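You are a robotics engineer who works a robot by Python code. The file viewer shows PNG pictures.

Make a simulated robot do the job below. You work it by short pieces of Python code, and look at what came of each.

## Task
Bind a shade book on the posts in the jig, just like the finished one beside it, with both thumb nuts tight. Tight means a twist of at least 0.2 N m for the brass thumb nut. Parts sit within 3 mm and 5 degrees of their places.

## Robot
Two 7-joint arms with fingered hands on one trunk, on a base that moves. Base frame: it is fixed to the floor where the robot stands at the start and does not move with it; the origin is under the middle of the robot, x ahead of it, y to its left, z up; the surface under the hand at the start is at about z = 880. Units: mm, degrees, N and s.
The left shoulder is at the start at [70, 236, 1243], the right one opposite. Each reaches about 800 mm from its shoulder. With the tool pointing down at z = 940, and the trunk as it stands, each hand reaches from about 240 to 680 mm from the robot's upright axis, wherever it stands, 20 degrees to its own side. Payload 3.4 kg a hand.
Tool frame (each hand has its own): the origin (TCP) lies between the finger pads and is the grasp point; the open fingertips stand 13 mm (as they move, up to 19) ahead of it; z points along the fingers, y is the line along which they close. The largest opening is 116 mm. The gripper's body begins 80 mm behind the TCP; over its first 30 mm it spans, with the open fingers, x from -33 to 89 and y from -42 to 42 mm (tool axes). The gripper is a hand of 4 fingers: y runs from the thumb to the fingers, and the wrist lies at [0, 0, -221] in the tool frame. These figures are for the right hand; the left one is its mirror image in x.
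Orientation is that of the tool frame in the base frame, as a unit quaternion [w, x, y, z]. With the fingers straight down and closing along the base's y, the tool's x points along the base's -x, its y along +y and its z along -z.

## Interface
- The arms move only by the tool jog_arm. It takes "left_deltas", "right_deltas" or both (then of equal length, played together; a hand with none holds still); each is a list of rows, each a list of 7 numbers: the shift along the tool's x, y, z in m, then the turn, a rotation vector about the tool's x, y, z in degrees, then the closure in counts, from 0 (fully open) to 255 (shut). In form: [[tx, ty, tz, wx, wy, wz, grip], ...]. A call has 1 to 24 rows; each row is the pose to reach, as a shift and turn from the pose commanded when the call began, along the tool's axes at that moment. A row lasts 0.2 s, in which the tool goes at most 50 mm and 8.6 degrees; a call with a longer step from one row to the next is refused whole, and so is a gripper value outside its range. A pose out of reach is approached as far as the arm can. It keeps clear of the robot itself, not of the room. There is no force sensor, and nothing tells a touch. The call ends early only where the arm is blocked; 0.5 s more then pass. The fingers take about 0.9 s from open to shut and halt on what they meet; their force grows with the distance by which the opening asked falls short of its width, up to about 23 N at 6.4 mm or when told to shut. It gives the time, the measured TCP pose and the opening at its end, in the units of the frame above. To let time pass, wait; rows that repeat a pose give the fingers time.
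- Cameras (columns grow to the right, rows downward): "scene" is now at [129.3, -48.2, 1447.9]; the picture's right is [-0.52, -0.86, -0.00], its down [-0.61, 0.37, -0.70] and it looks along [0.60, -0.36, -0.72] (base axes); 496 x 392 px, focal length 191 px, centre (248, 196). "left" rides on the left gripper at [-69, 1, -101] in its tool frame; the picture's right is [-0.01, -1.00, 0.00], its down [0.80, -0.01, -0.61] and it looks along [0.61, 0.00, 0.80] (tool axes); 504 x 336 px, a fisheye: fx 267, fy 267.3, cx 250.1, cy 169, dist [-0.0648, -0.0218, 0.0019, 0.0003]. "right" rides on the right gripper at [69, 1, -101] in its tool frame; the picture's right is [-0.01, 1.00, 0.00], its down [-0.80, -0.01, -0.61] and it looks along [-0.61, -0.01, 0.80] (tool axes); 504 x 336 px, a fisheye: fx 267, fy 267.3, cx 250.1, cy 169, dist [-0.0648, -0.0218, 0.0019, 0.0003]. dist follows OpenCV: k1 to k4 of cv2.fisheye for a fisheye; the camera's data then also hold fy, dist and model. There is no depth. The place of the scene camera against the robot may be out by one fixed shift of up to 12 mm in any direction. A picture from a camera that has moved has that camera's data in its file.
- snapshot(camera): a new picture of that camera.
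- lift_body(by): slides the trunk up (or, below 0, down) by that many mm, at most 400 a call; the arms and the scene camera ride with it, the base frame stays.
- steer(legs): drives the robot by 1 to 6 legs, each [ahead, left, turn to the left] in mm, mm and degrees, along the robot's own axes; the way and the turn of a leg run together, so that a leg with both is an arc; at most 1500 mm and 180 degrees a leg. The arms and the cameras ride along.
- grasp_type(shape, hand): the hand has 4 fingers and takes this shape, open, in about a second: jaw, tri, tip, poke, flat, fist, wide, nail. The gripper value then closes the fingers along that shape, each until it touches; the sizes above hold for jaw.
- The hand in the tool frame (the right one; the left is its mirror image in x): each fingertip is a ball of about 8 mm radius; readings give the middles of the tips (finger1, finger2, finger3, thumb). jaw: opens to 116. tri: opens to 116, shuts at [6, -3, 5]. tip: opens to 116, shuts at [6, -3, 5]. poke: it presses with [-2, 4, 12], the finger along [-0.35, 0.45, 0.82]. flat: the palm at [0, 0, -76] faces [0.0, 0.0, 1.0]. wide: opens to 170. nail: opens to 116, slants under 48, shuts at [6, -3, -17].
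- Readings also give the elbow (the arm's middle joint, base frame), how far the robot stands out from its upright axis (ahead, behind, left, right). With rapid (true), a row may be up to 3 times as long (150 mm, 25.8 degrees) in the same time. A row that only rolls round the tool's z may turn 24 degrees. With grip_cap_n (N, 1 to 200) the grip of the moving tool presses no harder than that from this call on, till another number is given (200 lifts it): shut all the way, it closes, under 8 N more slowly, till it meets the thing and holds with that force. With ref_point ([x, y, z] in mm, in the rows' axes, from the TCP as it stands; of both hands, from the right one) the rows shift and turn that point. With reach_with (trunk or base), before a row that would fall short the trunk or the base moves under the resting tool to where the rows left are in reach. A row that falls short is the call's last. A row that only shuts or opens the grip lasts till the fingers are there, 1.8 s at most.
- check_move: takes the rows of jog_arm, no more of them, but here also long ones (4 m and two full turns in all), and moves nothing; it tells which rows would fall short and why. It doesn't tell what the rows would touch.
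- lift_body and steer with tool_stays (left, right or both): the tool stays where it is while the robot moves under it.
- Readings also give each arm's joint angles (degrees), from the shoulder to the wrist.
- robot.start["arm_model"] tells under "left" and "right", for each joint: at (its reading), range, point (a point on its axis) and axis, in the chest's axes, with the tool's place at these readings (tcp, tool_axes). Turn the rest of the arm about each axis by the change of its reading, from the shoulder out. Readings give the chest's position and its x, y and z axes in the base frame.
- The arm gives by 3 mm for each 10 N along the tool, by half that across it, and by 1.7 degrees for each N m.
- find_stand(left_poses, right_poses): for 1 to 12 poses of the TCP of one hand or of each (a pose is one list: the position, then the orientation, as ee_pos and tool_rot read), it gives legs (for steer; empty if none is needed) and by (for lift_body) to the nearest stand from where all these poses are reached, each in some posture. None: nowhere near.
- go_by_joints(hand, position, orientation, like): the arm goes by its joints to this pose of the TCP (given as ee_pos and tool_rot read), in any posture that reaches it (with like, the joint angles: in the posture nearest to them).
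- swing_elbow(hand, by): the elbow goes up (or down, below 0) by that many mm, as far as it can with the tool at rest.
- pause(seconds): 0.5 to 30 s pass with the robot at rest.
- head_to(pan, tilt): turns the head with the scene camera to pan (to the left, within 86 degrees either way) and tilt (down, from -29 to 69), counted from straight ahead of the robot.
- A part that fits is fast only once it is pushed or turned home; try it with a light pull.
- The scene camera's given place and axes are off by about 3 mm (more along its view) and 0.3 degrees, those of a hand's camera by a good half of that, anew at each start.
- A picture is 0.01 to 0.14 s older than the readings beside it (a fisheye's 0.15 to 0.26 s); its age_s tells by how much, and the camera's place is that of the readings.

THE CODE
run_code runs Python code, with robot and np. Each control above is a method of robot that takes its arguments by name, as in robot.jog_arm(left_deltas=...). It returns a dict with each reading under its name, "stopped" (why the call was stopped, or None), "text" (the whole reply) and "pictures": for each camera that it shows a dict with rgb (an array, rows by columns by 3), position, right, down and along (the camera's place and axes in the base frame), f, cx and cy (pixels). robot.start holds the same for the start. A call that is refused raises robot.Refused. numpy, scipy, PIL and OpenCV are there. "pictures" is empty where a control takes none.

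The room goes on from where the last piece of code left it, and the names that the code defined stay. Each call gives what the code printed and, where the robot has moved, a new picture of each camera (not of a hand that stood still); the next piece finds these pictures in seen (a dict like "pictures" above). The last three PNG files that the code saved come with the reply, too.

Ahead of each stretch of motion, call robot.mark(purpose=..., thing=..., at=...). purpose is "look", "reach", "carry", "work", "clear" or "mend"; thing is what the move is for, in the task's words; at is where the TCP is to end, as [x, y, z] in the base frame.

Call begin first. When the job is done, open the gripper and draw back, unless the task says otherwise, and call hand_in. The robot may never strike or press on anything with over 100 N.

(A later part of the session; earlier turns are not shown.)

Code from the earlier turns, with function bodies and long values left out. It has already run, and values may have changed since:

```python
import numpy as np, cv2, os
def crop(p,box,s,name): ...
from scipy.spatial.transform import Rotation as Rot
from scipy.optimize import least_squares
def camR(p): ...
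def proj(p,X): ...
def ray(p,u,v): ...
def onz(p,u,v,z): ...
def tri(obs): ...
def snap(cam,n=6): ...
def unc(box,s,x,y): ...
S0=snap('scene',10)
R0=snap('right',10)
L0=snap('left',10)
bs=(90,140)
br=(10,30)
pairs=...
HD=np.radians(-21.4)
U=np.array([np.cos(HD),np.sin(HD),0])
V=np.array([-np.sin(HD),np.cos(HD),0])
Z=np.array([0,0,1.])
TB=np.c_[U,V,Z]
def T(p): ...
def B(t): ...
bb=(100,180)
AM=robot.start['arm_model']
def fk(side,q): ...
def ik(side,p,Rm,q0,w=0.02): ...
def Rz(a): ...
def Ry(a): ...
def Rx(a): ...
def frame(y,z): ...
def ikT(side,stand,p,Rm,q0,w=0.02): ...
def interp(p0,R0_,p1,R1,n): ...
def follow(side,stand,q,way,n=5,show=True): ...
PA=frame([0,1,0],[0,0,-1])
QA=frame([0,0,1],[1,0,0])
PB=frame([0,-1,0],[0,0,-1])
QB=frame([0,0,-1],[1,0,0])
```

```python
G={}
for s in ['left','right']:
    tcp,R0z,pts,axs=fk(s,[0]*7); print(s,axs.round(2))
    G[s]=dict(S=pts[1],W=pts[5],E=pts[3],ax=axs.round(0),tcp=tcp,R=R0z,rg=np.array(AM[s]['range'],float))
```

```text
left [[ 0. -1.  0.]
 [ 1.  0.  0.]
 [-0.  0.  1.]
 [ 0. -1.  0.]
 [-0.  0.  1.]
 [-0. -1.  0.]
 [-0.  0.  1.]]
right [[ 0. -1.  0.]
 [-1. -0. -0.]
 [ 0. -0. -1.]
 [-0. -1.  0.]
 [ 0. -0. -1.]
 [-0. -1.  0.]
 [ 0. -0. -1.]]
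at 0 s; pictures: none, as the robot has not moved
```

```python
import warnings; warnings.filterwarnings('ignore')
from scipy.optimize import brentq
def allik(side,stand,p,Rm,n=72):
    g=G[side];u0,v0,h,zc=stand;Rc=Rz(h);p=Rc.T@(np.array(p,float)-[u0,v0,zc]);Rm=Rc.T@Rm
    sg=1 if side=='left' else -1
    W=p-221.4*Rm[:,2];d=W-g['S'];L=np.linalg.norm(d)
    e=np.array([29.2,0,-273.4]);f=np.array([-28.1,0,-303.6])
    wl=lambda q4:e+Ry(-q4)@f
    if L>np.linalg.norm(wl(12)) or L<np.linalg.norm(wl(144)): return np.zeros((0,7)),np.zeros((0,3)),np.zeros(0)
    q4=brentq(lambda q:np.linalg.norm(wl(q))-L,12,144)
    w=wl(q4)/L;dn=d/L;ax=np.cross(w,dn);R0_=Rot.from_rotvec(ax/np.linalg.norm(ax)*np.arccos(np.clip(w@dn,-1,1)))
    R123=Rot.from_rotvec(np.outer(np.linspace(0,2*np.pi,n,endpoint=False),dn))*R0_
    a=R123.as_euler('YXZ',degrees=True)
    R567=(R123*Rot.from_euler('y',-q4,degrees=True)).inv()*Rot.from_matrix(Rm@np.round(g['R']).T)
    b=R567.as_euler('ZYZ',degrees=True)
    el=(g['S']+R123.apply(e))@Rc.T+[u0,v0,zc]
    Q=[];E=[]
    wr=lambda x:(x+180)%360-180
    for aa in (a,np.c_[a[:,0]+180,180-a[:,1],a[:,2]+180]):
        for bb in (b,np.c_[b[:,0]+180,-b[:,1],b[:,2]+180]):
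            Q.append(wr(np.c_[-aa[:,0],sg*aa[:,1],sg*aa[:,2],np.full(n,q4),sg*bb[:,0],-bb[:,1],sg*bb[:,2]]));E.append(el)
    Q=np.vstack(Q);E=np.vstack(E);m=np.minimum(Q-g['rg'][:,0],g['rg'][:,1]-Q).min(1);k=m>0
    return Q[k],E[k],m[k]
def showik(side,stand,p,Rm,n=24):
    Q,E,m=allik(side,stand,p,Rm,n)
    for q,e,mm in zip(Q,E,m): print('    ',q.round(0),e.round(0),round(mm))
st=(20,-100,0,1244)
for nm,p,Rm in [('pickA',(577,-420,1030),PA),('pickB',(577,-420,1030),PB),('placeA',(530,-119,950),QA),('placeB',(530,-119,950),QB)]:
    print(nm);showik('right',st,p,Rm)
```

```text
pickA
     [  68.  -22.   53.   73.  -61. -110. -130.] [ 337. -254. 1163.] 1
     [ 116.  -20.  132.   73. -125.  -69. -127.] [ 333. -262. 1344.] 3
     [ 123.  -13.  146.   73. -140.  -63. -121.] [ 328. -290. 1370.] 1
     [ 119.   40. -137.   73.  120.  -72.  -71.] [ 293. -495. 1333.] 10
     [ 109.   46. -119.   73.  107.  -80.  -67.] [ 290. -512. 1298.] 28
     [ 95.  49. -97.  73.  94. -88. -65.] [ 289. -520. 1260.] 27
     [ 81.  48. -75.  73.  82. -96. -66.] [ 290. -519. 1221.] 19
     [  69.   44.  -54.   73.   69. -105.  -68.] [ 293. -507. 1184.] 10
     [  60.   37.  -37.   73.   55. -112.  -72.] [ 297. -486. 1151.] 3
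     [ 68. -22.  53.  73. 119. 110.  50.] [ 337. -254. 1163.] 1
     [116. -20. 132.  73.  55.  69.  53.] [ 333. -262. 1344.] 3
     [123. -13. 146.  73.  40.  63.  59.] [ 328. -290. 1370.] 1
     [ 119.   40. -137.   73.  -60.   72.  109.] [ 293. -495. 1333.] 10
     [ 109.   46. -119.   73.  -73.   80.  113.] [ 290. -512. 1298.] 28
     [ 95.  49. -97.  73. -86.  88. 115.] [ 289. -520. 1260.] 27
     [ 81.  48. -75.  73. -98.  96. 114.] [ 290. -519. 1221.] 19
     [  69.   44.  -54.   73. -111.  105.  112.] [ 293. -507. 1184.] 10
     [  60.   37.  -37.   73. -125.  112.  108.] [ 297. -486. 1151.] 3
     [-61. 140.  43.  73. 120. -72. -71.] [ 293. -495. 1333.] 5
     [-61. 140.  43.  73. -60.  72. 109.] [ 293. -495. 1333.] 5
pickB
     [  68.  -22.   53.   73.  -61. -110.   50.] [ 337. -254. 1163.] 1
     [ 116.  -20.  132.   73. -125.  -69.   53.] [ 333. -262. 1344.] 3
     [ 123.  -13.  146.   73. -140.  -63.   59.] [ 328. -290. 1370.] 1
     [ 119.   40. -137.   73.  120.  -72.  109.] [ 293. -495. 1333.] 10
     [ 109.   46. -119.   73.  107.  -80.  113.] [ 290. -512. 1298.] 28
     [ 95.  49. -97.  73.  94. -88. 115.] [ 289. -520. 1260.] 27
     [ 81.  48. -75.  73.  82. -96. 114.] [ 290. -519. 1221.] 19
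     [  69.   44.  -54.   73.   69. -105.  112.] [ 293. -507. 1184.] 10
     [  60.   37.  -37.   73.   55. -112.  108.] [ 297. -486. 1151.] 3
     [  68.  -22.   53.   73.  119.  110. -130.] [ 337. -254. 1163.] 1
     [ 116.  -20.  132.   73.   55.   69. -127.] [ 333. -262. 1344.] 3
     [ 123.  -13.  146.   73.   40.   63. -121.] [ 328. -290. 1370.] 1
     [ 119.   40. -137.   73.  -60.   72.  -71.] [ 293. -495. 1333.] 10
     [ 109.   46. -119.   73.  -73.   80.  -67.] [ 290. -512. 1298.] 28
     [ 95.  49. -97.  73. -86.  88. -65.] [ 289. -520. 1260.] 27
     [ 81.  48. -75.  73. -98.  96. -66.] [ 290. -519. 1221.] 19
     [  69.   44.  -54.   73. -111.  105.  -68.] [ 293. -507. 1184.] 10
     [  60.   37.  -37.   73. -125.  112.  -72.] [ 297. -486. 1151.] 3
     [-61. 140.  43.  73. 120. -72. 109.] [ 293. -495. 1333.] 5
     [-61. 140.  43.  73. -60.  72. -71.] [ 293. -495. 1333.] 5
placeA
     [ -17.  -15.  -27.   97. -117.  -24.   96.] [  35. -249.  989.] 8
     [  82.   -1. -141.   97.   -5. -104.  140.] [ 354. -311. 1182.] 6
     [  73.    7. -131.   97.  -18. -102.  129.] [ 345. -348. 1148.] 13
     [  64.   14. -120.   97.  -30.  -98.  119.] [ 324. -377. 1112.] 17
     [  53.   19. -107.   97.  -41.  -91.  111.] [ 294. -397. 1075.] 24
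     [ 40.  21. -94.  97. -51. -84. 103.] [ 258. -406. 1041.] 31
     [ 28.  20. -80.  97. -61. -75.  97.] [ 216. -403. 1011.] 40
     [ 16.  17. -67.  97. -70. -65.  93.] [ 172. -389.  989.] 40
     [  5.  11. -55.  97. -79. -55.  89.] [ 129. -364.  975.] 34
     [ -4.   4. -44.  97. -88. -44.  88.] [  91. -331.  970.] 27
     [ -11.   -5.  -35.   97. -100.  -34.   89.] [  59. -292.  974.] 18
     [-17. -15. -27.  97.  63.  24. -84.] [  35. -249.  989.] 8
     [  73.    7. -131.   97.  162.  102.  -51.] [ 345. -348. 1148.] 2
     [  64.   14. -120.   97.  150.   98.  -61.] [ 324. -377. 1112.] 14
     [  53.   19. -107.   97.  139.   91.  -69.] [ 294. -397. 1075.] 24
     [ 40.  21. -94.  97. 129.  84. -77.] [ 258. -406. 1041.] 31
     [ 28.  20. -80.  97. 119.  75. -83.] [ 216. -403. 1011.] 40
     [ 16.  17. -67.  97. 110.  65. -87.] [ 172. -389.  989.] 40
     [  5.  11. -55.  97. 101.  55. -91.] [ 129. -364.  975.] 34
     [ -4.   4. -44.  97.  92.  44. -92.] [  91. -331.  970.] 27
     [-11.  -5. -35.  97.  80.  34. -91.] [  59. -292.  974.] 18
placeB
     [ -17.  -15.  -27.   97. -117.  -24.  -84.] [  35. -249.  989.] 8
     [  82.   -1. -141.   97.   -5. -104.  -40.] [ 354. -311. 1182.] 6
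     [  73.    7. -131.   97.  -18. -102.  -51.] [ 345. -348. 1148.] 13
     [  64.   14. -120.   97.  -30.  -98.  -61.] [ 324. -377. 1112.] 17
     [  53.   19. -107.   97.  -41.  -91.  -69.] [ 294. -397. 1075.] 24
     [ 40.  21. -94.  97. -51. -84. -77.] [ 258. -406. 1041.] 31
     [ 28.  20. -80.  97. -61. -75. -83.] [ 216. -403. 1011.] 40
     [ 16.  17. -67.  97. -70. -65. -87.] [ 172. -389.  989.] 40
     [  5.  11. -55.  97. -79. -55. -91.] [ 129. -364.  975.] 34
     [ -4.   4. -44.  97. -88. -44. -92.] [  91. -331.  970.] 27
     [ -11.   -5.  -35.   97. -100.  -34.  -91.] [  59. -292.  974.] 18
     [-17. -15. -27.  97.  63.  24.  96.] [  35. -249.  989.] 8
     [  73.    7. -131.   97.  162.  102.  129.] [ 345. -348. 1148.] 2
     [  64.   14. -120.   97.  150.   98.  119.] [ 324. -377. 1112.] 14
     [  53.   19. -107.   97.  139.   91.  111.] [ 294. -397. 1075.] 24
     [ 40.  21. -94.  97. 129.  84. 103.] [ 258. -406. 1041.] 31
     [ 28.  20. -80.  97. 119.  75.  97.] [ 216. -403. 1011.] 40
     [ 16.  17. -67.  97. 110.  65.  93.] [ 172. -389.  989.] 40
     [  5.  11. -55.  97. 101.  55.  89.] [ 129. -364.  975.] 34
     [ -4.   4. -44.  97.  92.  44.  88.] [  91. -331.  970.] 27
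     [-11.  -5. -35.  97.  80.  34.  89.] [  59. -292.  974.] 18
at 0 s; pictures: none, as the robot has not moved
```

```python
for z in [100,200,300]: print(z,onz(L0,241,54,z),onz(L0,192,80,z),onz(L0,292,80,z), 'scene',onz(S0,680/2.6,902/2.6,z))
for z in [150,250,350]: print('shelf',T(onz(S0,600/2.6,772/2.6,z)))
print('leg foot',T(onz(S0,415/2.6,868/2.6,0)))
def best(side,stand,p,Rm,cond=None):
    Q,E,m=allik(side,stand,p,Rm,120)
    if cond is not None and len(Q):
        k=cond(Q);Q,E,m=Q[k],E[k],m[k]
    if not len(Q): return None
    i=m.argmax();return Q[i].round(0),E[i].round(0),round(m[i])
LV=frame([0,1,0],[np.sin(np.radians(15)),0,-np.cos(np.radians(15))])
for st in [(80,-100,0,1244),(70,-70,0,1244),(100,-70,-5,1244),(80,-100,0,1300)]:
    print(st)
    c=lambda Q:(Q[:,1]<90)&(Q[:,2]<0)&(Q[:,6]>0)
    for nm,p,Rm in [('blue',(577,-420,1030),PA),('pink',(577,-556,1000),PA),('pinkup',(577,-556,1130),PA),('green',(577,-323,980),PA),('place',(530,-119,930),QA),('placehi',(530,-119,990),QA),('back',(480,-119,950),QA),('place2',(610,-119,950),QA)]:
        print('  ',nm,best('right',st,p,Rm,c))
    print('   left view',best('left',st,(640,-119,1020),LV,lambda Q:(Q[:,4]<0)&(Q[:,5]>0)),best('left',st,(635,-119,925),LV,lambda Q:(Q[:,4]<0)&(Q[:,5]>0)),best('left',st,(635,-119,925),PA,lambda Q:(Q[:,4]<0)&(Q[:,5]>0)))
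```

```text
100 [213.62   5.29 100.  ] [ 89.13 241.14 100.  ] [  89.58 -236.58  100.  ] scene [ 207.61 -183.48  100.  ]
200 [235.68   2.03 200.  ] [121.48 218.38 200.  ] [ 121.9  -219.84  200.  ] scene [ 201.8  -173.44  200.  ]
300 [257.74  -1.23 300.  ] [153.84 195.62 300.  ] [ 154.22 -203.09  300.  ] scene [ 195.99 -163.4   300.  ]
shelf [529.59  44.52 150.  ]
shelf [499.42  41.27 250.  ]
shelf [469.25  38.02 350.  ]
leg foot [439.36 507.93   0.  ]
(80, -100, 0, 1244)
   blue (array([ 111.,   59., -116.,   93.,  -80.,   82.,  122.]), array([ 306., -554., 1291.]), 31)
   pink (array([ 102.,   68., -111.,   78.,  -84.,   82.,   99.]), array([ 275., -577., 1261.]), 33)
   pinkup (array([ 128.,   63., -125.,   74.,  -74.,   94.,   97.]), array([ 274., -566., 1321.]), 21)
   green (array([  98.,   48., -107.,   95.,  -86.,   78.,  136.]), array([ 351., -518., 1263.]), 36)
   place (array([ 11.,  20., -72., 100., -76., -71.,  95.]), array([ 205., -401.,  984.]), 43)
   placehi (array([ 24.,  24., -82., 112., -63., -83.,  88.]), array([ 257., -419., 1007.]), 32)
   back (array([ 10.,  23., -79., 109., -77., -79.,  92.]), array([ 197., -415.,  987.]), 35)
   place2 (array([ 29.,  19., -79.,  94., -60., -73.,  98.]), array([ 284., -398., 1014.]), 42)
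   left view (array([  89.,    7.,  -90.,   70., -105.,   83.,  -26.]), array([ 422.,  140., 1238.]), 30) (array([  77.,    6.,  -91.,   67., -115.,   77.,  -25.]), array([ 415.,  135., 1180.]), 29) (array([ 79.,  -5., -90.,  42., -98.,  82., -42.]), array([ 412.,   84., 1191.]), 18)
(70, -70, 0, 1244)
   blue (array([ 108.,   60., -114.,   88.,  -81.,   83.,  116.]), array([ 293., -527., 1284.]), 32)
   pink (array([ 103.,   65., -114.,   69.,  -81.,   81.,   92.]), array([ 276., -541., 1265.]), 33)
   pinkup (array([ 124.,   61., -122.,   65.,  -75.,   95.,   90.]), array([ 275., -531., 1318.]), 20)
   green (array([  99.,   50., -110.,   92.,  -84.,   77.,  131.]), array([ 334., -495., 1267.]), 37)
   place (array([ 15.,  26., -76., 103., -71., -73.,  98.]), array([ 213., -400.,  998.]), 41)
   placehi (array([ 30.,  31., -86., 115., -59., -84.,  93.]), array([ 263., -418., 1028.]), 29)
   back (array([ 15.,  30., -83., 113., -72., -82.,  95.]), array([ 206., -415., 1002.]), 31)
   place2 (array([ 27.,  24., -75.,  96., -60., -68.,  99.]), array([ 264., -389., 1016.]), 47)
   left view (array([  89.,   -1.,  -90.,   59., -105.,   82.,  -28.]), array([ 410.,  132., 1237.]), 22) (array([  77.,   -3.,  -91.,   56., -114.,   75.,  -28.]), array([ 402.,  126., 1182.]), 20) None
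(100, -70, -5, 1244)
   blue (array([ 108.,   56., -113.,   91.,  -80.,   82.,  118.]), array([ 297., -535., 1288.]), 33)
   pink (array([ 102.,   62., -112.,   74.,  -81.,   81.,   94.]), array([ 275., -551., 1266.]), 34)
   pinkup (array([ 125.,   58., -124.,   69.,  -72.,   93.,   92.]), array([ 274., -539., 1326.]), 22)
   green (array([ 100.,   45., -110.,   95.,  -84.,   76.,  133.]), array([ 341., -503., 1270.]), 37)
   place (array([ 16.,  24., -81., 104., -72., -74.,  98.]), array([ 216., -402.,  995.]), 40)
   placehi (array([ 31.,  27., -91., 116., -60., -85.,  92.]), array([ 269., -419., 1024.]), 28)
   back (array([ 16.,  28., -88., 113., -74., -82.,  94.]), array([ 209., -416.,  999.]), 31)
   place2 (array([ 28.,  21., -80.,  97., -61., -69.,  98.]), array([ 269., -392., 1013.]), 44)
   left view (array([  94.,   11.,  -97.,   78., -100.,   81.,  -16.]), array([ 462.,  160., 1258.]), 34) (array([  75.,   10.,  -89.,   76., -118.,   80.,  -17.]), array([ 454.,  157., 1174.]), 33) (array([  78.,    3.,  -90.,   56., -100.,   83.,  -31.]), array([ 454.,  123., 1188.]), 26)
(80, -100, 0, 1300)
   blue (array([  98.,   59., -108.,   93.,  -87.,   78.,  122.]), array([ 311., -555., 1313.]), 37)
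   pink (array([  91.,   67., -105.,   76.,  -86.,   76.,   99.]), array([ 282., -574., 1294.]), 39)
   pinkup (array([ 116.,   66., -116.,   78.,  -80.,   90.,   99.]), array([ 273., -575., 1347.]), 25)
   green (array([ 83.,  47., -98.,  92., -95.,  77., 136.]), array([ 352., -516., 1272.]), 36)
   place (array([ 14.,  17., -79.,  87., -77., -74., 107.]), array([ 219., -389., 1041.]), 40)
   placehi (array([ 11.,  20., -73., 101., -75., -72.,  95.]), array([ 206., -402., 1041.]), 43)
   back (array([  1.,  19., -71.,  97., -87., -71., 101.]), array([ 160., -395., 1033.]), 42)
   place2 (array([ 34.,  16., -89.,  81., -59., -76., 111.]), array([ 299., -382., 1076.]), 39)
   left view (array([  81.,    6.,  -89.,   68., -112.,   80.,  -26.]), array([ 419.,  137., 1257.]), 29) (array([  69.,    3.,  -89.,   61., -122.,   72.,  -27.]), array([ 404.,  123., 1202.]), 26) (array([  73.,  -11.,  -90.,   30., -101.,   77.,  -48.]), array([ 399.,   58., 1221.]), 12)
at 0 s; pictures: none, as the robot has not moved
```

```python
ST=dict(robot.start)
LOG=[]
def upd(r):
    global ST
    for k,v in r.items():
        if k not in('pictures','text'): ST[k]=v
    if r.get('stopped'): print('STOPPED:',r['stopped'])
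    return r
def pose(side):
    q=ST[side+'_tool_rot'];return T(ST[side+'_ee_pos']),TB.T@Rot.from_quat([q[1],q[2],q[3],q[0]]).as_matrix()
def quatB(Rm):
    q=Rot.from_matrix(TB@Rm).as_quat();return [float(q[3]),float(q[0]),float(q[1]),float(q[2])]
def mark(purpose,thing,at): robot.mark(purpose=purpose,thing=thing,at=[round(float(x),1) for x in B(at)])
def stand():
    x,y,h=ST['robot x, y, heading'];t=T([x,y,0]);return (t[0],t[1],h-np.degrees(HD),ST['chest position'][2])
def leg_to(u,v,h):
    u0,v0,h0,_=stand();th=h-h0
    d=Rz(-h0-th/2)@np.array([u-u0,v-v0,0]);s=np.sinc(np.radians(th)/2/np.pi)
    return [float(d[0]/s),float(d[1]/s),float(th)]
def stat(sides=('left','right')):
    print('t',ST['t'],'stand',np.array(stand()).round(1))
    for s in sides:
        p,Rm=pose(s);print(s,p.round(1),'x',Rm[:,0].round(3),'z',Rm[:,2].round(3),'open',ST[s+'_opening'],'q',ST[s+'_joint angles'],'elbow',T(ST[s+'_elbow']).round(0))
lg=leg_to(90,-100,0);print(lg)
mark('reach','blue leaf in the rack',(577,-420,1120))
r=upd(robot.steer(legs=[lg]))
r=upd(robot.head_to(pan=-8,tilt=52))
stat()
```

```text
[74.62100869963507, -116.9180618012207, -21.299999999999997]
t 3.6 stand [  94.3 -103.    -0.6 1243.8]
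left [ 503.5 -140.  1210.3] x [-1.    0.01  0.  ] z [-0. -0. -1.] open 115.8 q [108.3, 7.8, -76.9, 82.8, -73.2, 107.1, -10.4] elbow [ 426.  140. 1335.]
right [ 417.  -453.3 1212.8] x [-1.    0.01  0.  ] z [-0.  0. -1.] open 115.9 q [20.3, 119.5, 5.1, 121.1, -52.0, 96.9, 119.4] elbow [ 140. -576. 1378.]
at 4 s; pictures: scene, right, left
```

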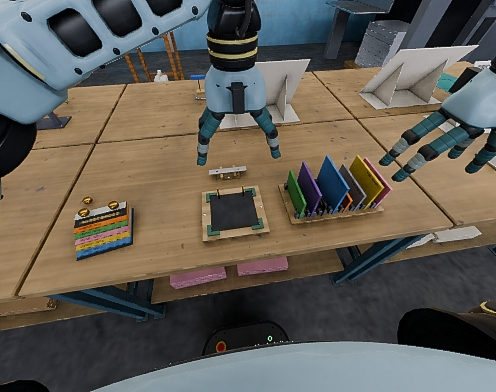

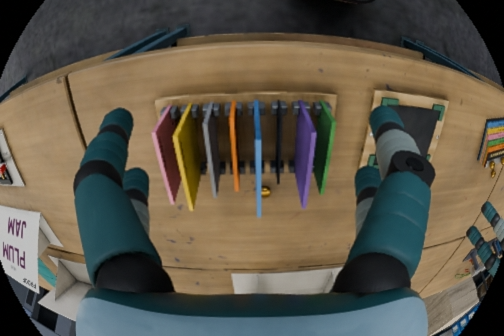

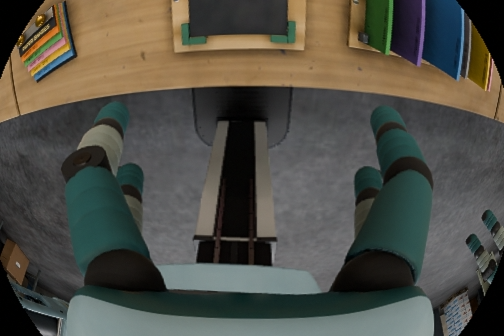

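```python
def toT(p):
    q=dict(p)
    for k in('position','right','down','along'): q[k]=T(p[k])
    return q
_snap=snap
def snap(cam,n=6): return toT(_snap(cam,n))
S0t,R0t,L0t=toT(S0),toT(R0),toT(L0)
S1=snap('scene',10);R1=snap('right',10);L1=snap('left',10)
crop(R1,(140,80,350,230),6,'a.png')
crop(S1,(190,140,410,250),6,'b.png')
crop(L1,(0,0,504,110),3,'c.png')
```

```text
at 4 s; pictures: a.png, b.png, c.png
```

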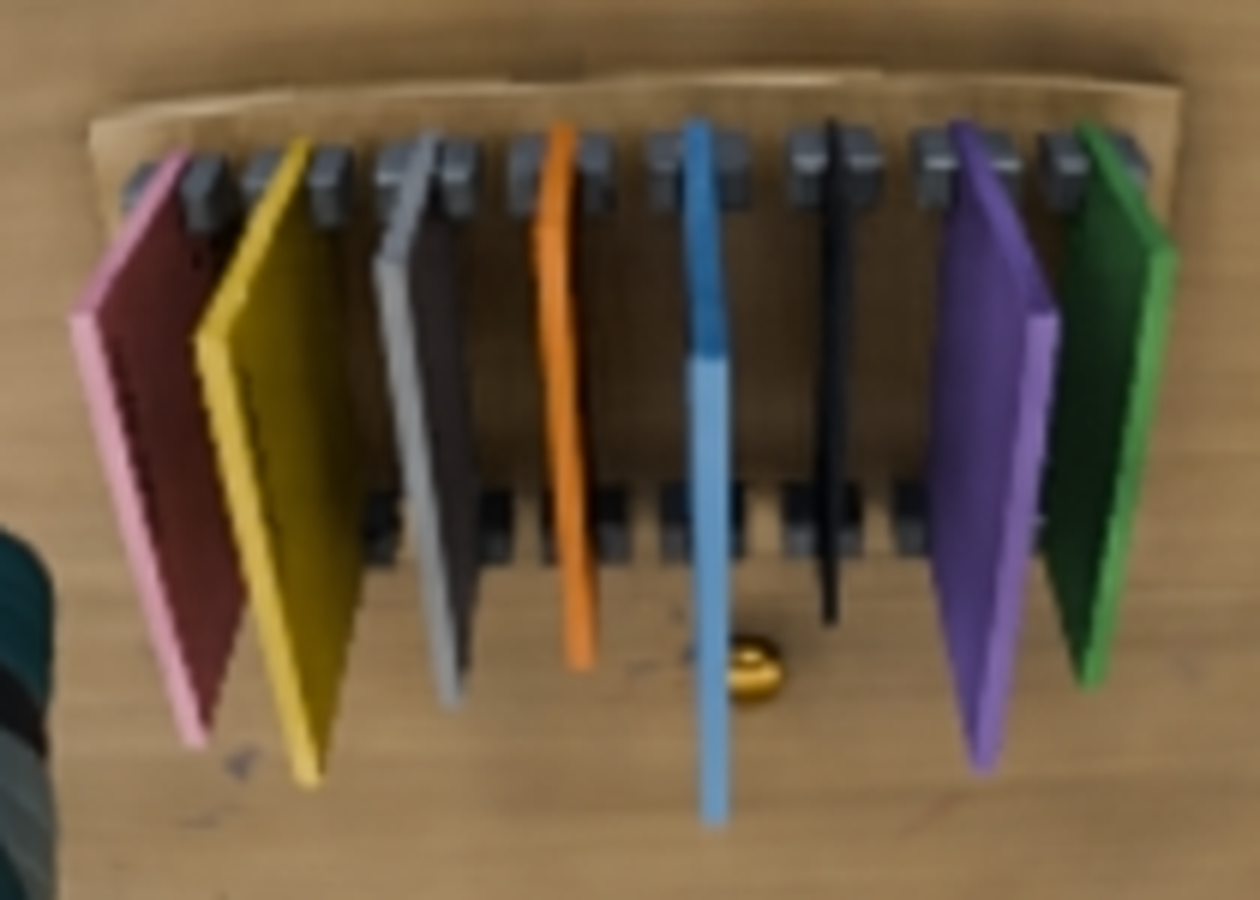

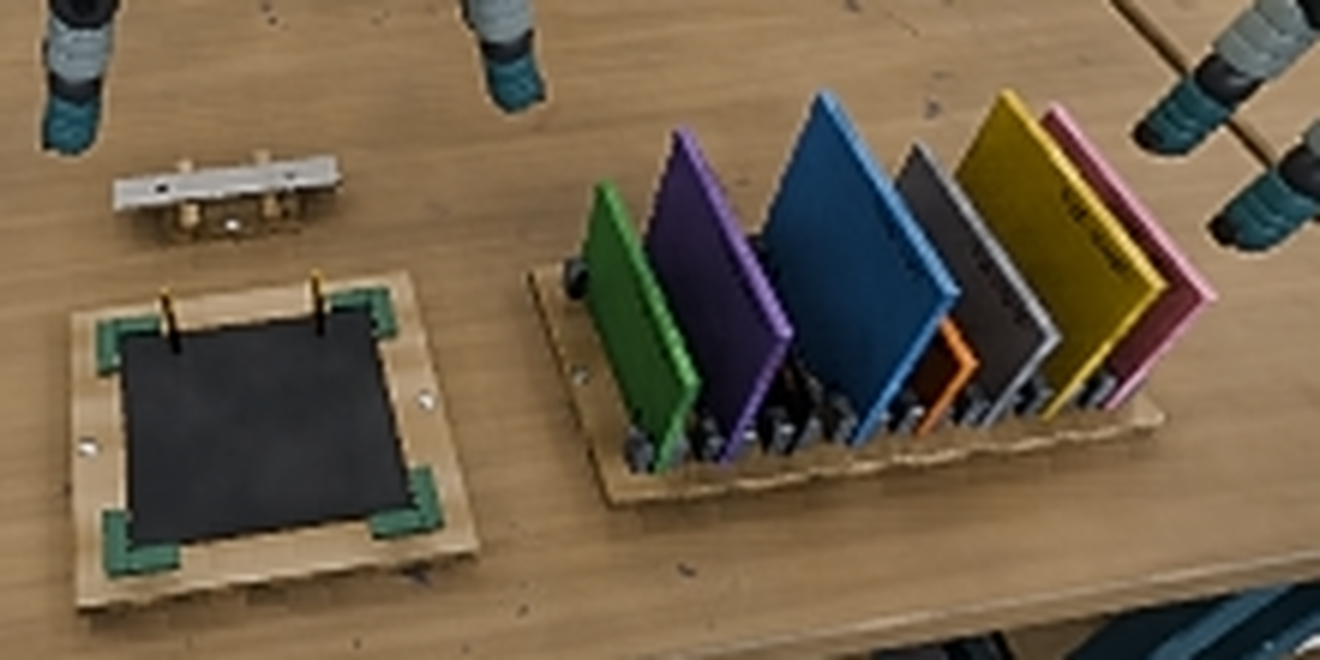

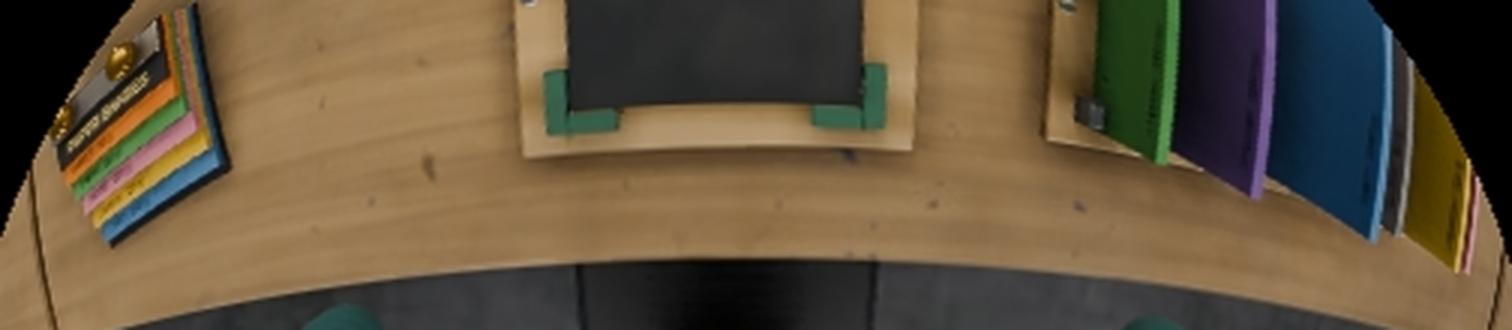

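```python
PIC={'S0':('scene',S0t),'R0':('right',R0t),'L0':('left',L0t),'S1':('scene',S1),'R1':('right',R1),'L1':('left',L1)}
OBS=[]
def add(pn,box,s,d,sig=0.5):
    for k,xy in d.items(): OBS.append((pn,k,np.array(unc(box,s,*xy)),sig))
add('S0',(90,140),4,{'jNL':(585,378),'jNR':(819,340),'jFR':(754,191),'jFL':(556,217),'pLt':(624,198),'pRt':(711,186),'pLb':(626,237),'pRb':(711,224),'sL':(578,290),'sR':(776,261),'gN':(950,236),'gF':(888,141),'bN':(1098,176),'bF':(1002,76),'yN':(1213,172),'yF':(1104,75),'kN':(1239,180),'kF':(1134,86)})
add('R0',(10,30),4,{'jNL':(1299,330),'jNR':(862,170),'jFR':(745,524),'jFL':(1125,632),'pLt':(1059,620),'pRt':(882,569),'pLb':(1051,546),'pRb':(886,495),'sL':(1197,487),'sR':(812,363),'gN':(536,224),'gF':(496,535),'vN':(408,236),'bN':(228,214),'bF':(236,531),'oN':(245,148),'eN':(168,151),'eF':(172,428),'yN':(78,168),'yF':(92,447),'kN':(58,150),'kF':(66,413),'rNL':(678,147),'sK':(618,317),'hL':(959,728),'hR':(815,689)})
add('R1',(140,80),6,{'gN':(1163,250),'gF':(1093,685),'vN':(1043,315),'vF':(985,770),'bN':(710,356),'bF':(715,825),'oN':(547,228),'eN':(388,258),'eF':(452,707),'yN':(210,335),'yF':(309,785),'kN':(82,316),'kF':(197,746),'gB':(1088,127),'bB':(697,121),'oB':(565,123),'yB':(303,142),'kB':(181,153),'rNL':(1181,93)})
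add('S1',(190,140),6,{'gN':(694,384),'gF':(603,184),'gB':(657,470),'vN':(786,333),'vF':(680,130),'bN':(953,292),'bF':(822,92),'bB':(857,443),'oN':(974,365),'oB':(922,432),'eN':(1057,340),'eF':(917,146),'yN':(1162,285),'yF':(1006,92),'yB':(1047,415),'kN':(1212,296),'kF':(1054,104),'kB':(1110,407),'jNL':(78,608),'jNR':(479,552),'jFR':(408,272),'jFL':(72,314),'pLt':(166,289),'pRt':(316,272),'pLb':(176,351),'pRb':(321,334),'sL':(87,448),'sR':(426,400),'rNL':(612,503),'sK':(580,376),'hL':(162,188),'hR':(290,175)})
add('L1',(0,0),3,{'gN':(1162,163),'vN':(1256,197),'bN':(1373,240),'yN':(1458,271),'jNL':(524,157),'jNR':(912,150),'rNL':(1049,141),'sK':(1068,4)})
add('L0',(340,0),6,{'jNL':(63,161),'jNR':(538,502),'jFR':(706,105),'sR':(627,284),'pRb':(584,74),'pRt':(682,108),'gN':(839,700),'gF':(946,428),'vN':(916,793),'rNL':(668,580),'sK':(756,418)})
CAL={'scene':np.zeros(6),'right':np.zeros(6),'left':np.zeros(6)}
def corr(cam,p,c=None,ex=None):
    c=CAL[cam] if c is None else c
    M=camR(p);q=dict(p);q['position']=p['position']+c[:3]@M
    M2=Rot.from_rotvec(np.radians(c[3:])).as_matrix().T@M
    if ex is not None:
        q['position']=q['position']+ex[:3];M2=M2@Rot.from_rotvec(np.radians(ex[3:])).as_matrix().T
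    q['right'],q['down'],q['along']=M2;return q
def bundle(show=True):
    names=sorted({o[1] for o in OBS if sum(k[1]==o[1] for k in OBS)>1});ix={n:i for i,n in enumerate(names)}
    obs=[o for o in OBS if o[1] in ix];pn=list(PIC)
    X0=np.array([tri([(corr(*PIC[o[0]]),*o[2]) for o in obs if o[1]==n])[0] for n in names])
    sg=np.array([7,7,7,.35,.35,.35, 1.7,1.7,2.2,.2,.2,.2, 1.7,1.7,2.2,.2,.2,.2]);se=np.tile([.6,.6,.6,.08,.08,.08],len(pn))
    grp={n:[o for o in obs if o[0]==n] for n in pn}
    def f(x):
        c=dict(scene=x[:6],right=x[6:12],left=x[12:18]);ex=x[18:18+6*len(pn)];X=x[18+6*len(pn):].reshape(-1,3);res=[x[:18]/sg,ex/se]
        for j,n in enumerate(pn):
            g=grp[n]
            if not g: continue
            cam,p=PIC[n];res.append(((proj(corr(cam,p,c[cam],ex[6*j:6*j+6]),X[[ix[o[1]] for o in g]])-[o[2] for o in g])/np.array([[o[3]] for o in g])).ravel())
        return np.concatenate(res)
    r=least_squares(f,np.r_[CAL['scene'],CAL['right'],CAL['left'],np.zeros(6*len(pn)),X0.ravel()],loss='soft_l1',f_scale=2)
    CAL.update(scene=r.x[:6],right=r.x[6:12],left=r.x[12:18]);X=r.x[18+6*len(pn):].reshape(-1,3)
    if show:
        print('rms',np.sqrt(np.mean(r.fun**2)));print(CAL);print(r.x[18:18+6*len(pn)].reshape(-1,6))
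        for n in names: print(n,X[ix[n]].round(1))
    return {n:X[ix[n]] for n in names}
PT=bundle()
```

```text
rms 0.707193047873127
{'scene': array([ 0.67,  7.43,  5.61, -0.04,  0.13,  0.04]), 'right': array([ 0.21,  0.25, -0.38,  0.05, -0.1 , -0.01]), 'left': array([-0.36, -0.05, -0.2 ,  0.01,  0.09,  0.05])}
[[ 0.11  0.03 -0.04  0.   -0.01  0.01]
 [-0.2  -0.08  0.2  -0.   -0.01 -0.05]
 [ 0.02  0.07  0.23 -0.03 -0.01  0.01]
 [-0.12 -0.03 -0.01 -0.01  0.02 -0.01]
 [ 0.23  0.02 -0.16 -0.    0.02  0.05]
 [-0.04 -0.02 -0.23  0.01 -0.   -0.01]]
bB [ 520.2 -443.3  899.2]
bF [ 666.6 -441.4 1024.4]
bN [ 521.2 -443.2 1026. ]
eF [ 666.8 -516.7  976.7]
eN [ 521.1 -518.5  979.3]
gB [ 520.8 -330.4  897.5]
gF [ 657.5 -328.4  981.8]
gN [ 520.4 -330.9  977.3]
hL [775.  -76.8 898.6]
hR [ 777.1 -161.1  896.3]
jFL [684.7 -15.9 888.8]
jFR [ 685.2 -223.7  891.6]
jNL [492.1 -18.5 889.6]
jNR [ 493.7 -225.4  892.2]
kB [ 522.5 -592.7  900.3]
kF [ 666.6 -591.1  994.9]
kN [ 523.  -592.4  996.1]
oB [ 519.4 -480.   901.5]
oN [ 521.6 -481.4  963.9]
pLb [641.6 -78.7 895.2]
pLt [643.  -78.1 948.8]
pRb [ 643.  -163.9  893.9]
pRt [ 642.2 -162.1  950.6]
rNL [ 508.  -302.   894.6]
sK [ 592.9 -308.8  893.4]
sL [585.7 -25.1 891.5]
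sR [ 587.5 -217.   893. ]
vF [ 665.5 -365.4 1008.1]
vN [ 521.1 -368.3 1009.5]
yB [ 522.3 -555.6  899.4]
yF [ 667.7 -554.8 1008.9]
yN [ 521.3 -555.1 1012.4]
at 4 s; pictures: none, as the robot has not moved
```

```python
CMD={s:pose(s) for s in('left','right')}
GR={'left':0,'right':0}
def gcount(op): return float(np.clip(255*(1-op/116.),0,255))
def rows_for(side,seq):
    p0,R0_=CMD[side]
    return [[*map(float,R0_.T@(np.array(p)-p0)/1000),*map(float,np.degrees(Rot.from_matrix(R0_.T@Rm).as_rotvec())),float(g)] for p,Rm,g in seq]
def line(p0,R0_,g0,p1,R1,g1,step=35,dang=7,n=None):
    a=np.degrees(Rot.from_matrix(R1@R0_.T).magnitude())
    n=n or max(1,int(np.ceil(max(np.linalg.norm(np.array(p1)-p0)/step,a/dang)-1e-6)))
    return [(p,Rm,g0+(g1-g0)*(i+1)/n) for i,(p,Rm) in enumerate(interp(p0,R0_,p1,R1,n))]
def path(side,way,step=35,dang=7):
    p,Rm=CMD[side];g=GR[side];seq=[]
    for w in way:
        p1=np.array(w[0],float);R1=Rm if len(w)<2 or w[1] is None else w[1];g1=g if len(w)<3 or w[2] is None else w[2]
        seq+=line(p,Rm,g,p1,R1,g1,w[3] if len(w)>3 else step,dang);p,Rm,g=p1,R1,g1
    return seq
def play(left=None,right=None,**kw):
    n=max(len(left or []),len(right or []));sq={}
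    for s,x in(('left',left),('right',right)):
        if x: sq[s]=list(x)+[x[-1]]*(n-len(x))
    for i in range(0,n,24):
        r=upd(robot.jog_arm(**{s+'_deltas':rows_for(s,x[i:i+24]) for s,x in sq.items()},**kw))
        for s,x in sq.items():
            e=x[i:i+24][-1];CMD[s]=(np.array(e[0],float),e[1]);GR[s]=e[2]
            p,Rm=pose(s);err=p-e[0];ea=np.degrees(Rot.from_matrix(Rm@e[1].T).as_rotvec())
            print(s,'err',err.round(1),ea.round(2),'open',ST[s+'_opening'])
        if r.get('stopped'):
            print(r['text'][:700])
            for s in sq: CMD[s]=pose(s)
            return r
    return r
def check(left=None,right=None):
    r=robot.check_move(**{s+'_deltas':rows_for(s,x) for s,x in(('left',left),('right',right)) if x});print(r['text'][:900]);return r
st=stand()
qg=best('right',st,(594,-442.5,1110),PA,lambda Q:(Q[:,1]<90)&(Q[:,2]<0)&(Q[:,6]>0));print(qg)
q0=np.array(ST['right_joint angles'])
for s in np.linspace(0,1,7):
    P,Rm,pts,_=fk('right',q0+(qg[0]-q0)*s);print((Rz(st[2])@P+[st[0],st[1],st[3]]).round(0),Rm[:,2])
def tiltdown(phi,y=(0,1,0)): return frame(y,[np.sin(np.radians(phi)),0,-np.cos(np.radians(phi))])
LV=tiltdown(25);LVp=np.array([695,-120,990.])
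check(left=path('left',[(LVp,LV)]))
crop(L1,(10,0,90,90),12,'a.png')
```

```text
(array([ 122.,   57., -118.,   88.,  -73.,   90.,  116.]), array([ 310., -554., 1324.]), 25)
[ 409. -450. 1216.] [ 0. -0. -1.]
[ 428. -481. 1194.] [ 0.07  0.21 -0.98]
[ 457. -483. 1160.] [ 0.08  0.37 -0.93]
[ 493. -460. 1128.] [ 0.05  0.44 -0.9 ]
[ 529. -432. 1106.] [-0.01  0.41 -0.91]
[ 562. -420. 1097.] [-0.03  0.26 -0.97]
[ 594. -445. 1113.] [ 0.  0. -1.]
every row is in reach
left fingertips at the last pose, as now bent (base frame): [[646.0, -310.0, 995.0], [614.0, -297.0, 978.0], [566.0, -420.0, 978.0], [598.0, -433.0, 994.0]]
at 4 s; pictures: scene, a.png
```

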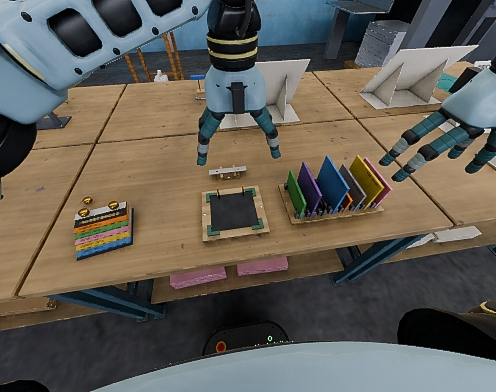

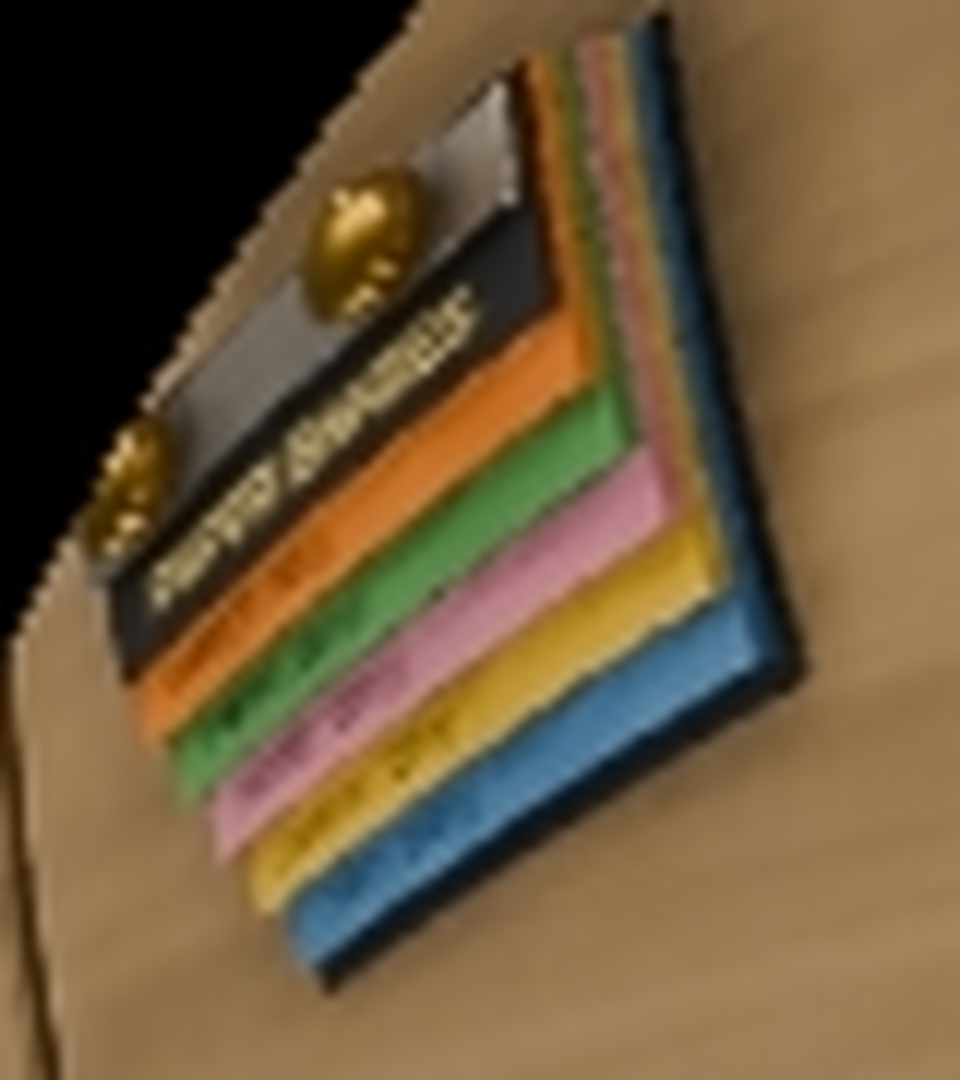

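```python
mark('reach','blue leaf in the rack',(594,-442.5,1050))
pg=np.array([594,-442.5,1110.])
r=upd(robot.go_by_joints(hand='right',position=[float(x) for x in B(pg)],orientation=quatB(PA),like=[float(x) for x in qg[0]]))
CMD['right']=(pg,PA);stat(['right'])
sl=path('left',[(LVp,LV)])
sr=line(pg,PA,0,np.array([594,-442.5,1050.]),PA,gcount(26),n=len(sl))
r=play(left=sl,right=sr);stat();print(ST['right_fingertips'])
S2=snap('scene',8);R2=snap('right',8);L2=snap('left',8)
crop(L2,(0,0,504,336),2.6,'a.png');crop(R2,(0,0,504,336),2.6,'b.png');crop(S2,(190,60,430,250),5,'c.png')
```

```text
t 7.4 stand [  94.2 -103.    -0.6 1244.3]
right [ 593.2 -442.6 1110.4] x [-1. -0.  0.] z [-0.  0. -1.] open 115.9 q [119.9, 58.6, -114.1, 90.4, -74.9, 91.8, 118.3] elbow [ 311. -560. 1315.]
left err [ 0.2 -2.6  1.2] [0.24 0.   0.08] open 115.8
right err [0.6 1.3 0.8] [0.11 0.02 0.2 ] open 27.0
t 10.4 stand [  94.2 -103.    -0.6 1244.3]
left [ 695.2 -122.6  991.2] x [-0.91  0.   -0.42] z [ 0.42  0.   -0.91] open 115.8 q [92.0, 7.1, -102.2, 71.7, -108.5, 69.7, -19.1] elbow [ 439.  137. 1246.]
right [ 594.6 -441.2 1050.8] x [-1. -0.  0.] z [-0.  0. -1.] open 27.0 q [113.8, 59.8, -115.9, 92.8, -78.5, 84.4, 119.3] elbow [ 314. -564. 1295.]
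[[18.9, 20.7, 4.9], [-19.3, 21.6, 3.9], [-19.2, -20.2, 4.0], [19.0, -21.0, 5.4]]
at 10 s; pictures: scene, right, left, a.png, b.png, c.png
```

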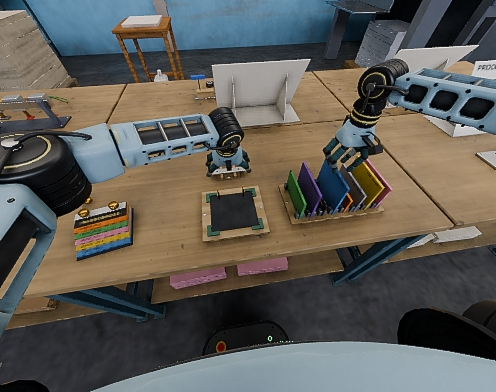

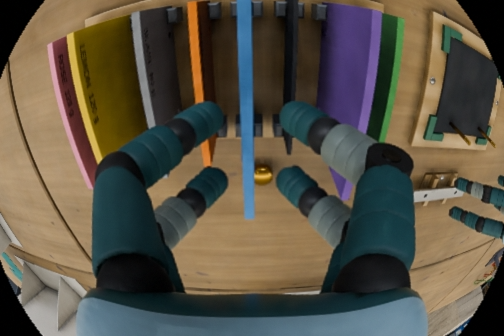

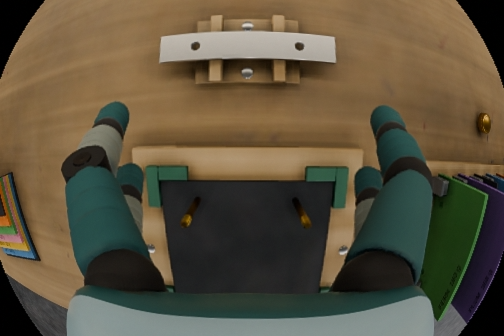

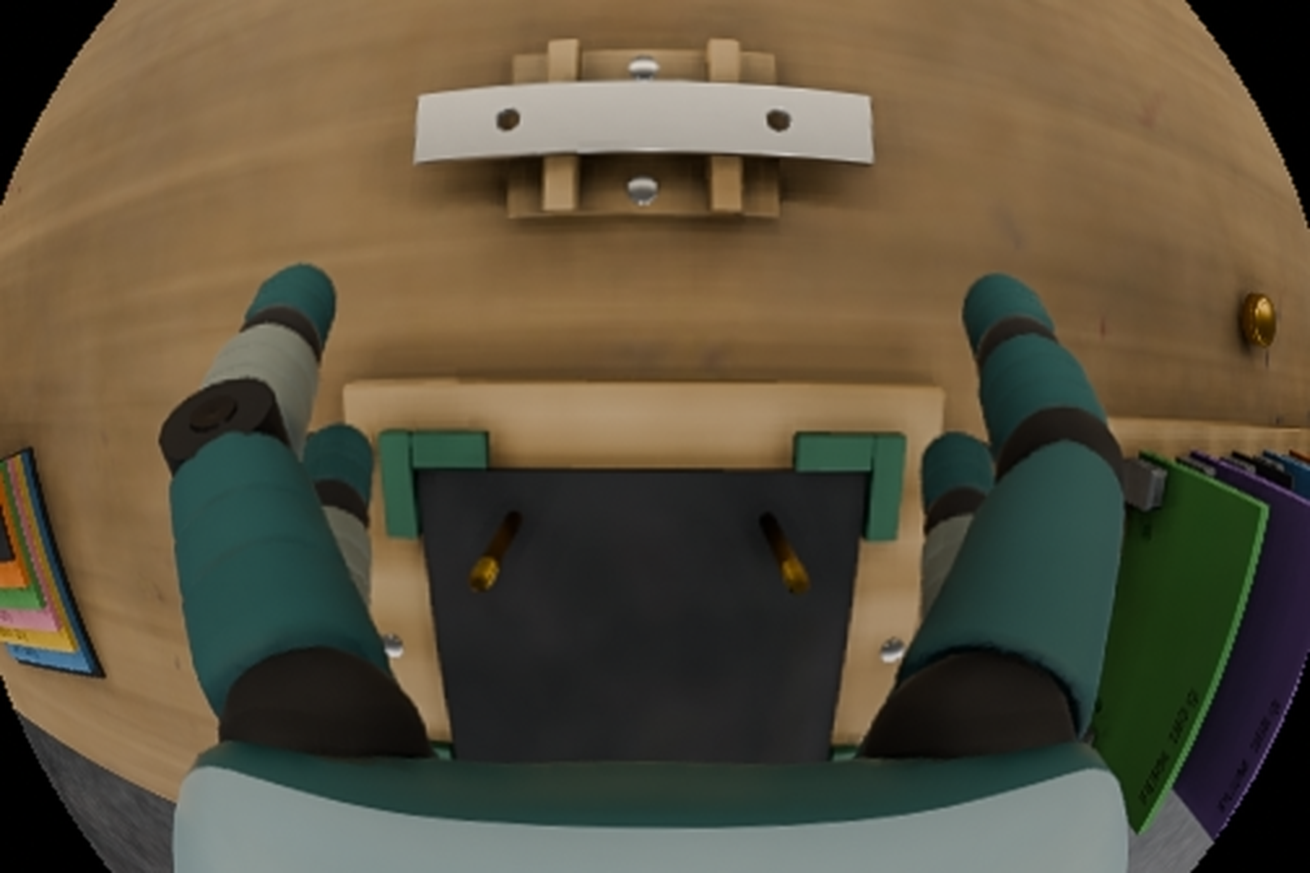

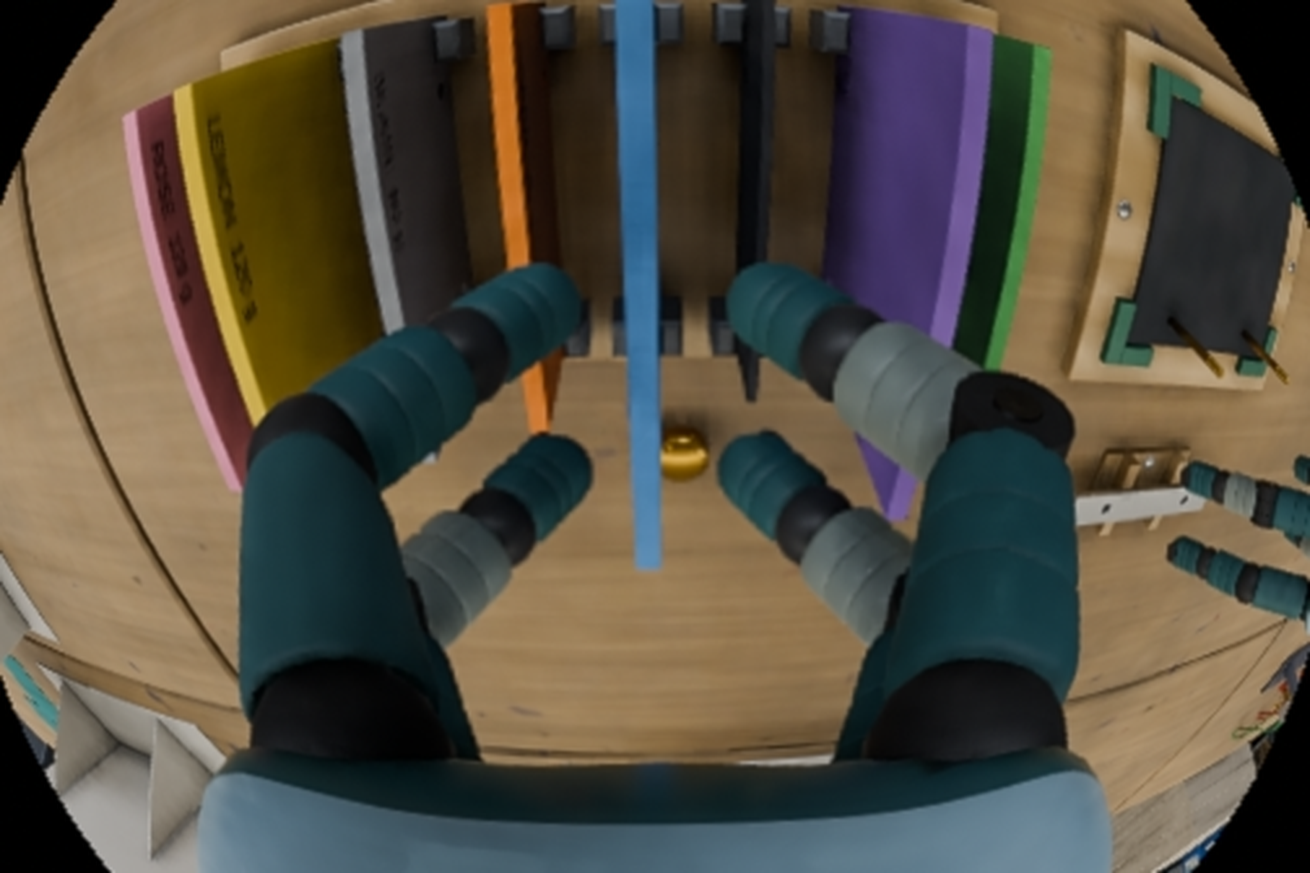

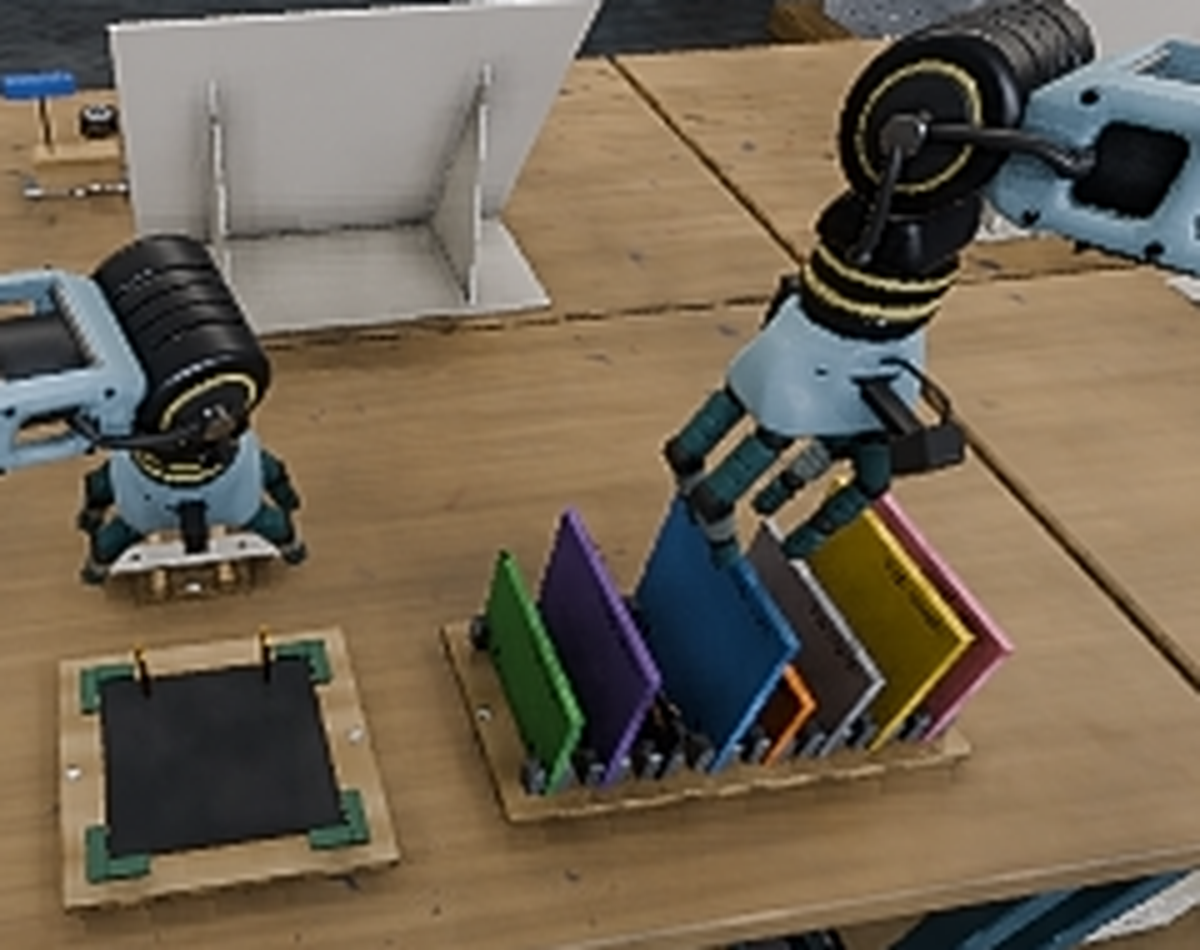

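```python
PIC.update(S2=('scene',S2),R2=('right',R2),L2=('left',L2))
pr,Rr=pose('right');Rc=corr('right',R2)
def intool(p,u,v,x,P,Rm):
    d=Rm.T@ray(p,u,v);o=Rm.T@(p['position']-P);return o+d*(x-o[0])/d[0],(x-o[0])/d[0]
for nm,xy,x,w in [('th tip',(540,305),19,85),('th dip',(465,347),19,80),('th pip',(305,455),19,115),('th base',(345,760),19,190),('f1 tip',(770,303),19,85),('f1 dip',(843,350),19,85),('f1 pip',(1010,425),19,125),('f1 base',(965,750),19,195),('f3 tip',(555,470),-19,72),('f3 dip',(497,520),-19,70),('f2 tip',(757,468),-19,72),('f2 dip',(810,520),-19,70)]:
    X,d=intool(Rc,*unc((0,0),2.6,*xy),x,pr,Rr);print(nm,X.round(1),'dia',round(w/2.6*d/267,1))
crop(L2,(160,170,330,250),8,'a.png');crop(L2,(150,10,350,90),7,'b.png');crop(R2,(410,10,504,230),6,'c.png')
```

```text
th tip [ 19.  -19.4   1.8] dia 14.3
th dip [ 19.  -29.2 -11.8] dia 12.3
th pip [ 19.  -45.9 -38.3] dia 15.4
th base [ 19.  -26.3 -79.7] dia 16.6
f1 tip [19.  19.   1.9] dia 14.3
f1 dip [ 19.   28.  -13.7] dia 12.9
f1 pip [ 19.   48.7 -32.8] dia 17.7
f1 base [ 19.   25.8 -79. ] dia 17.1
f3 tip [-19.  -20.5   4.7] dia 14.5
f3 dip [-19. -30. -10.] dia 13.2
f2 tip [-19.   20.    4.9] dia 14.5
f2 dip [-19.   28.3 -10.5] dia 13.1
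at 10 s; pictures: a.png, b.png, c.png
```

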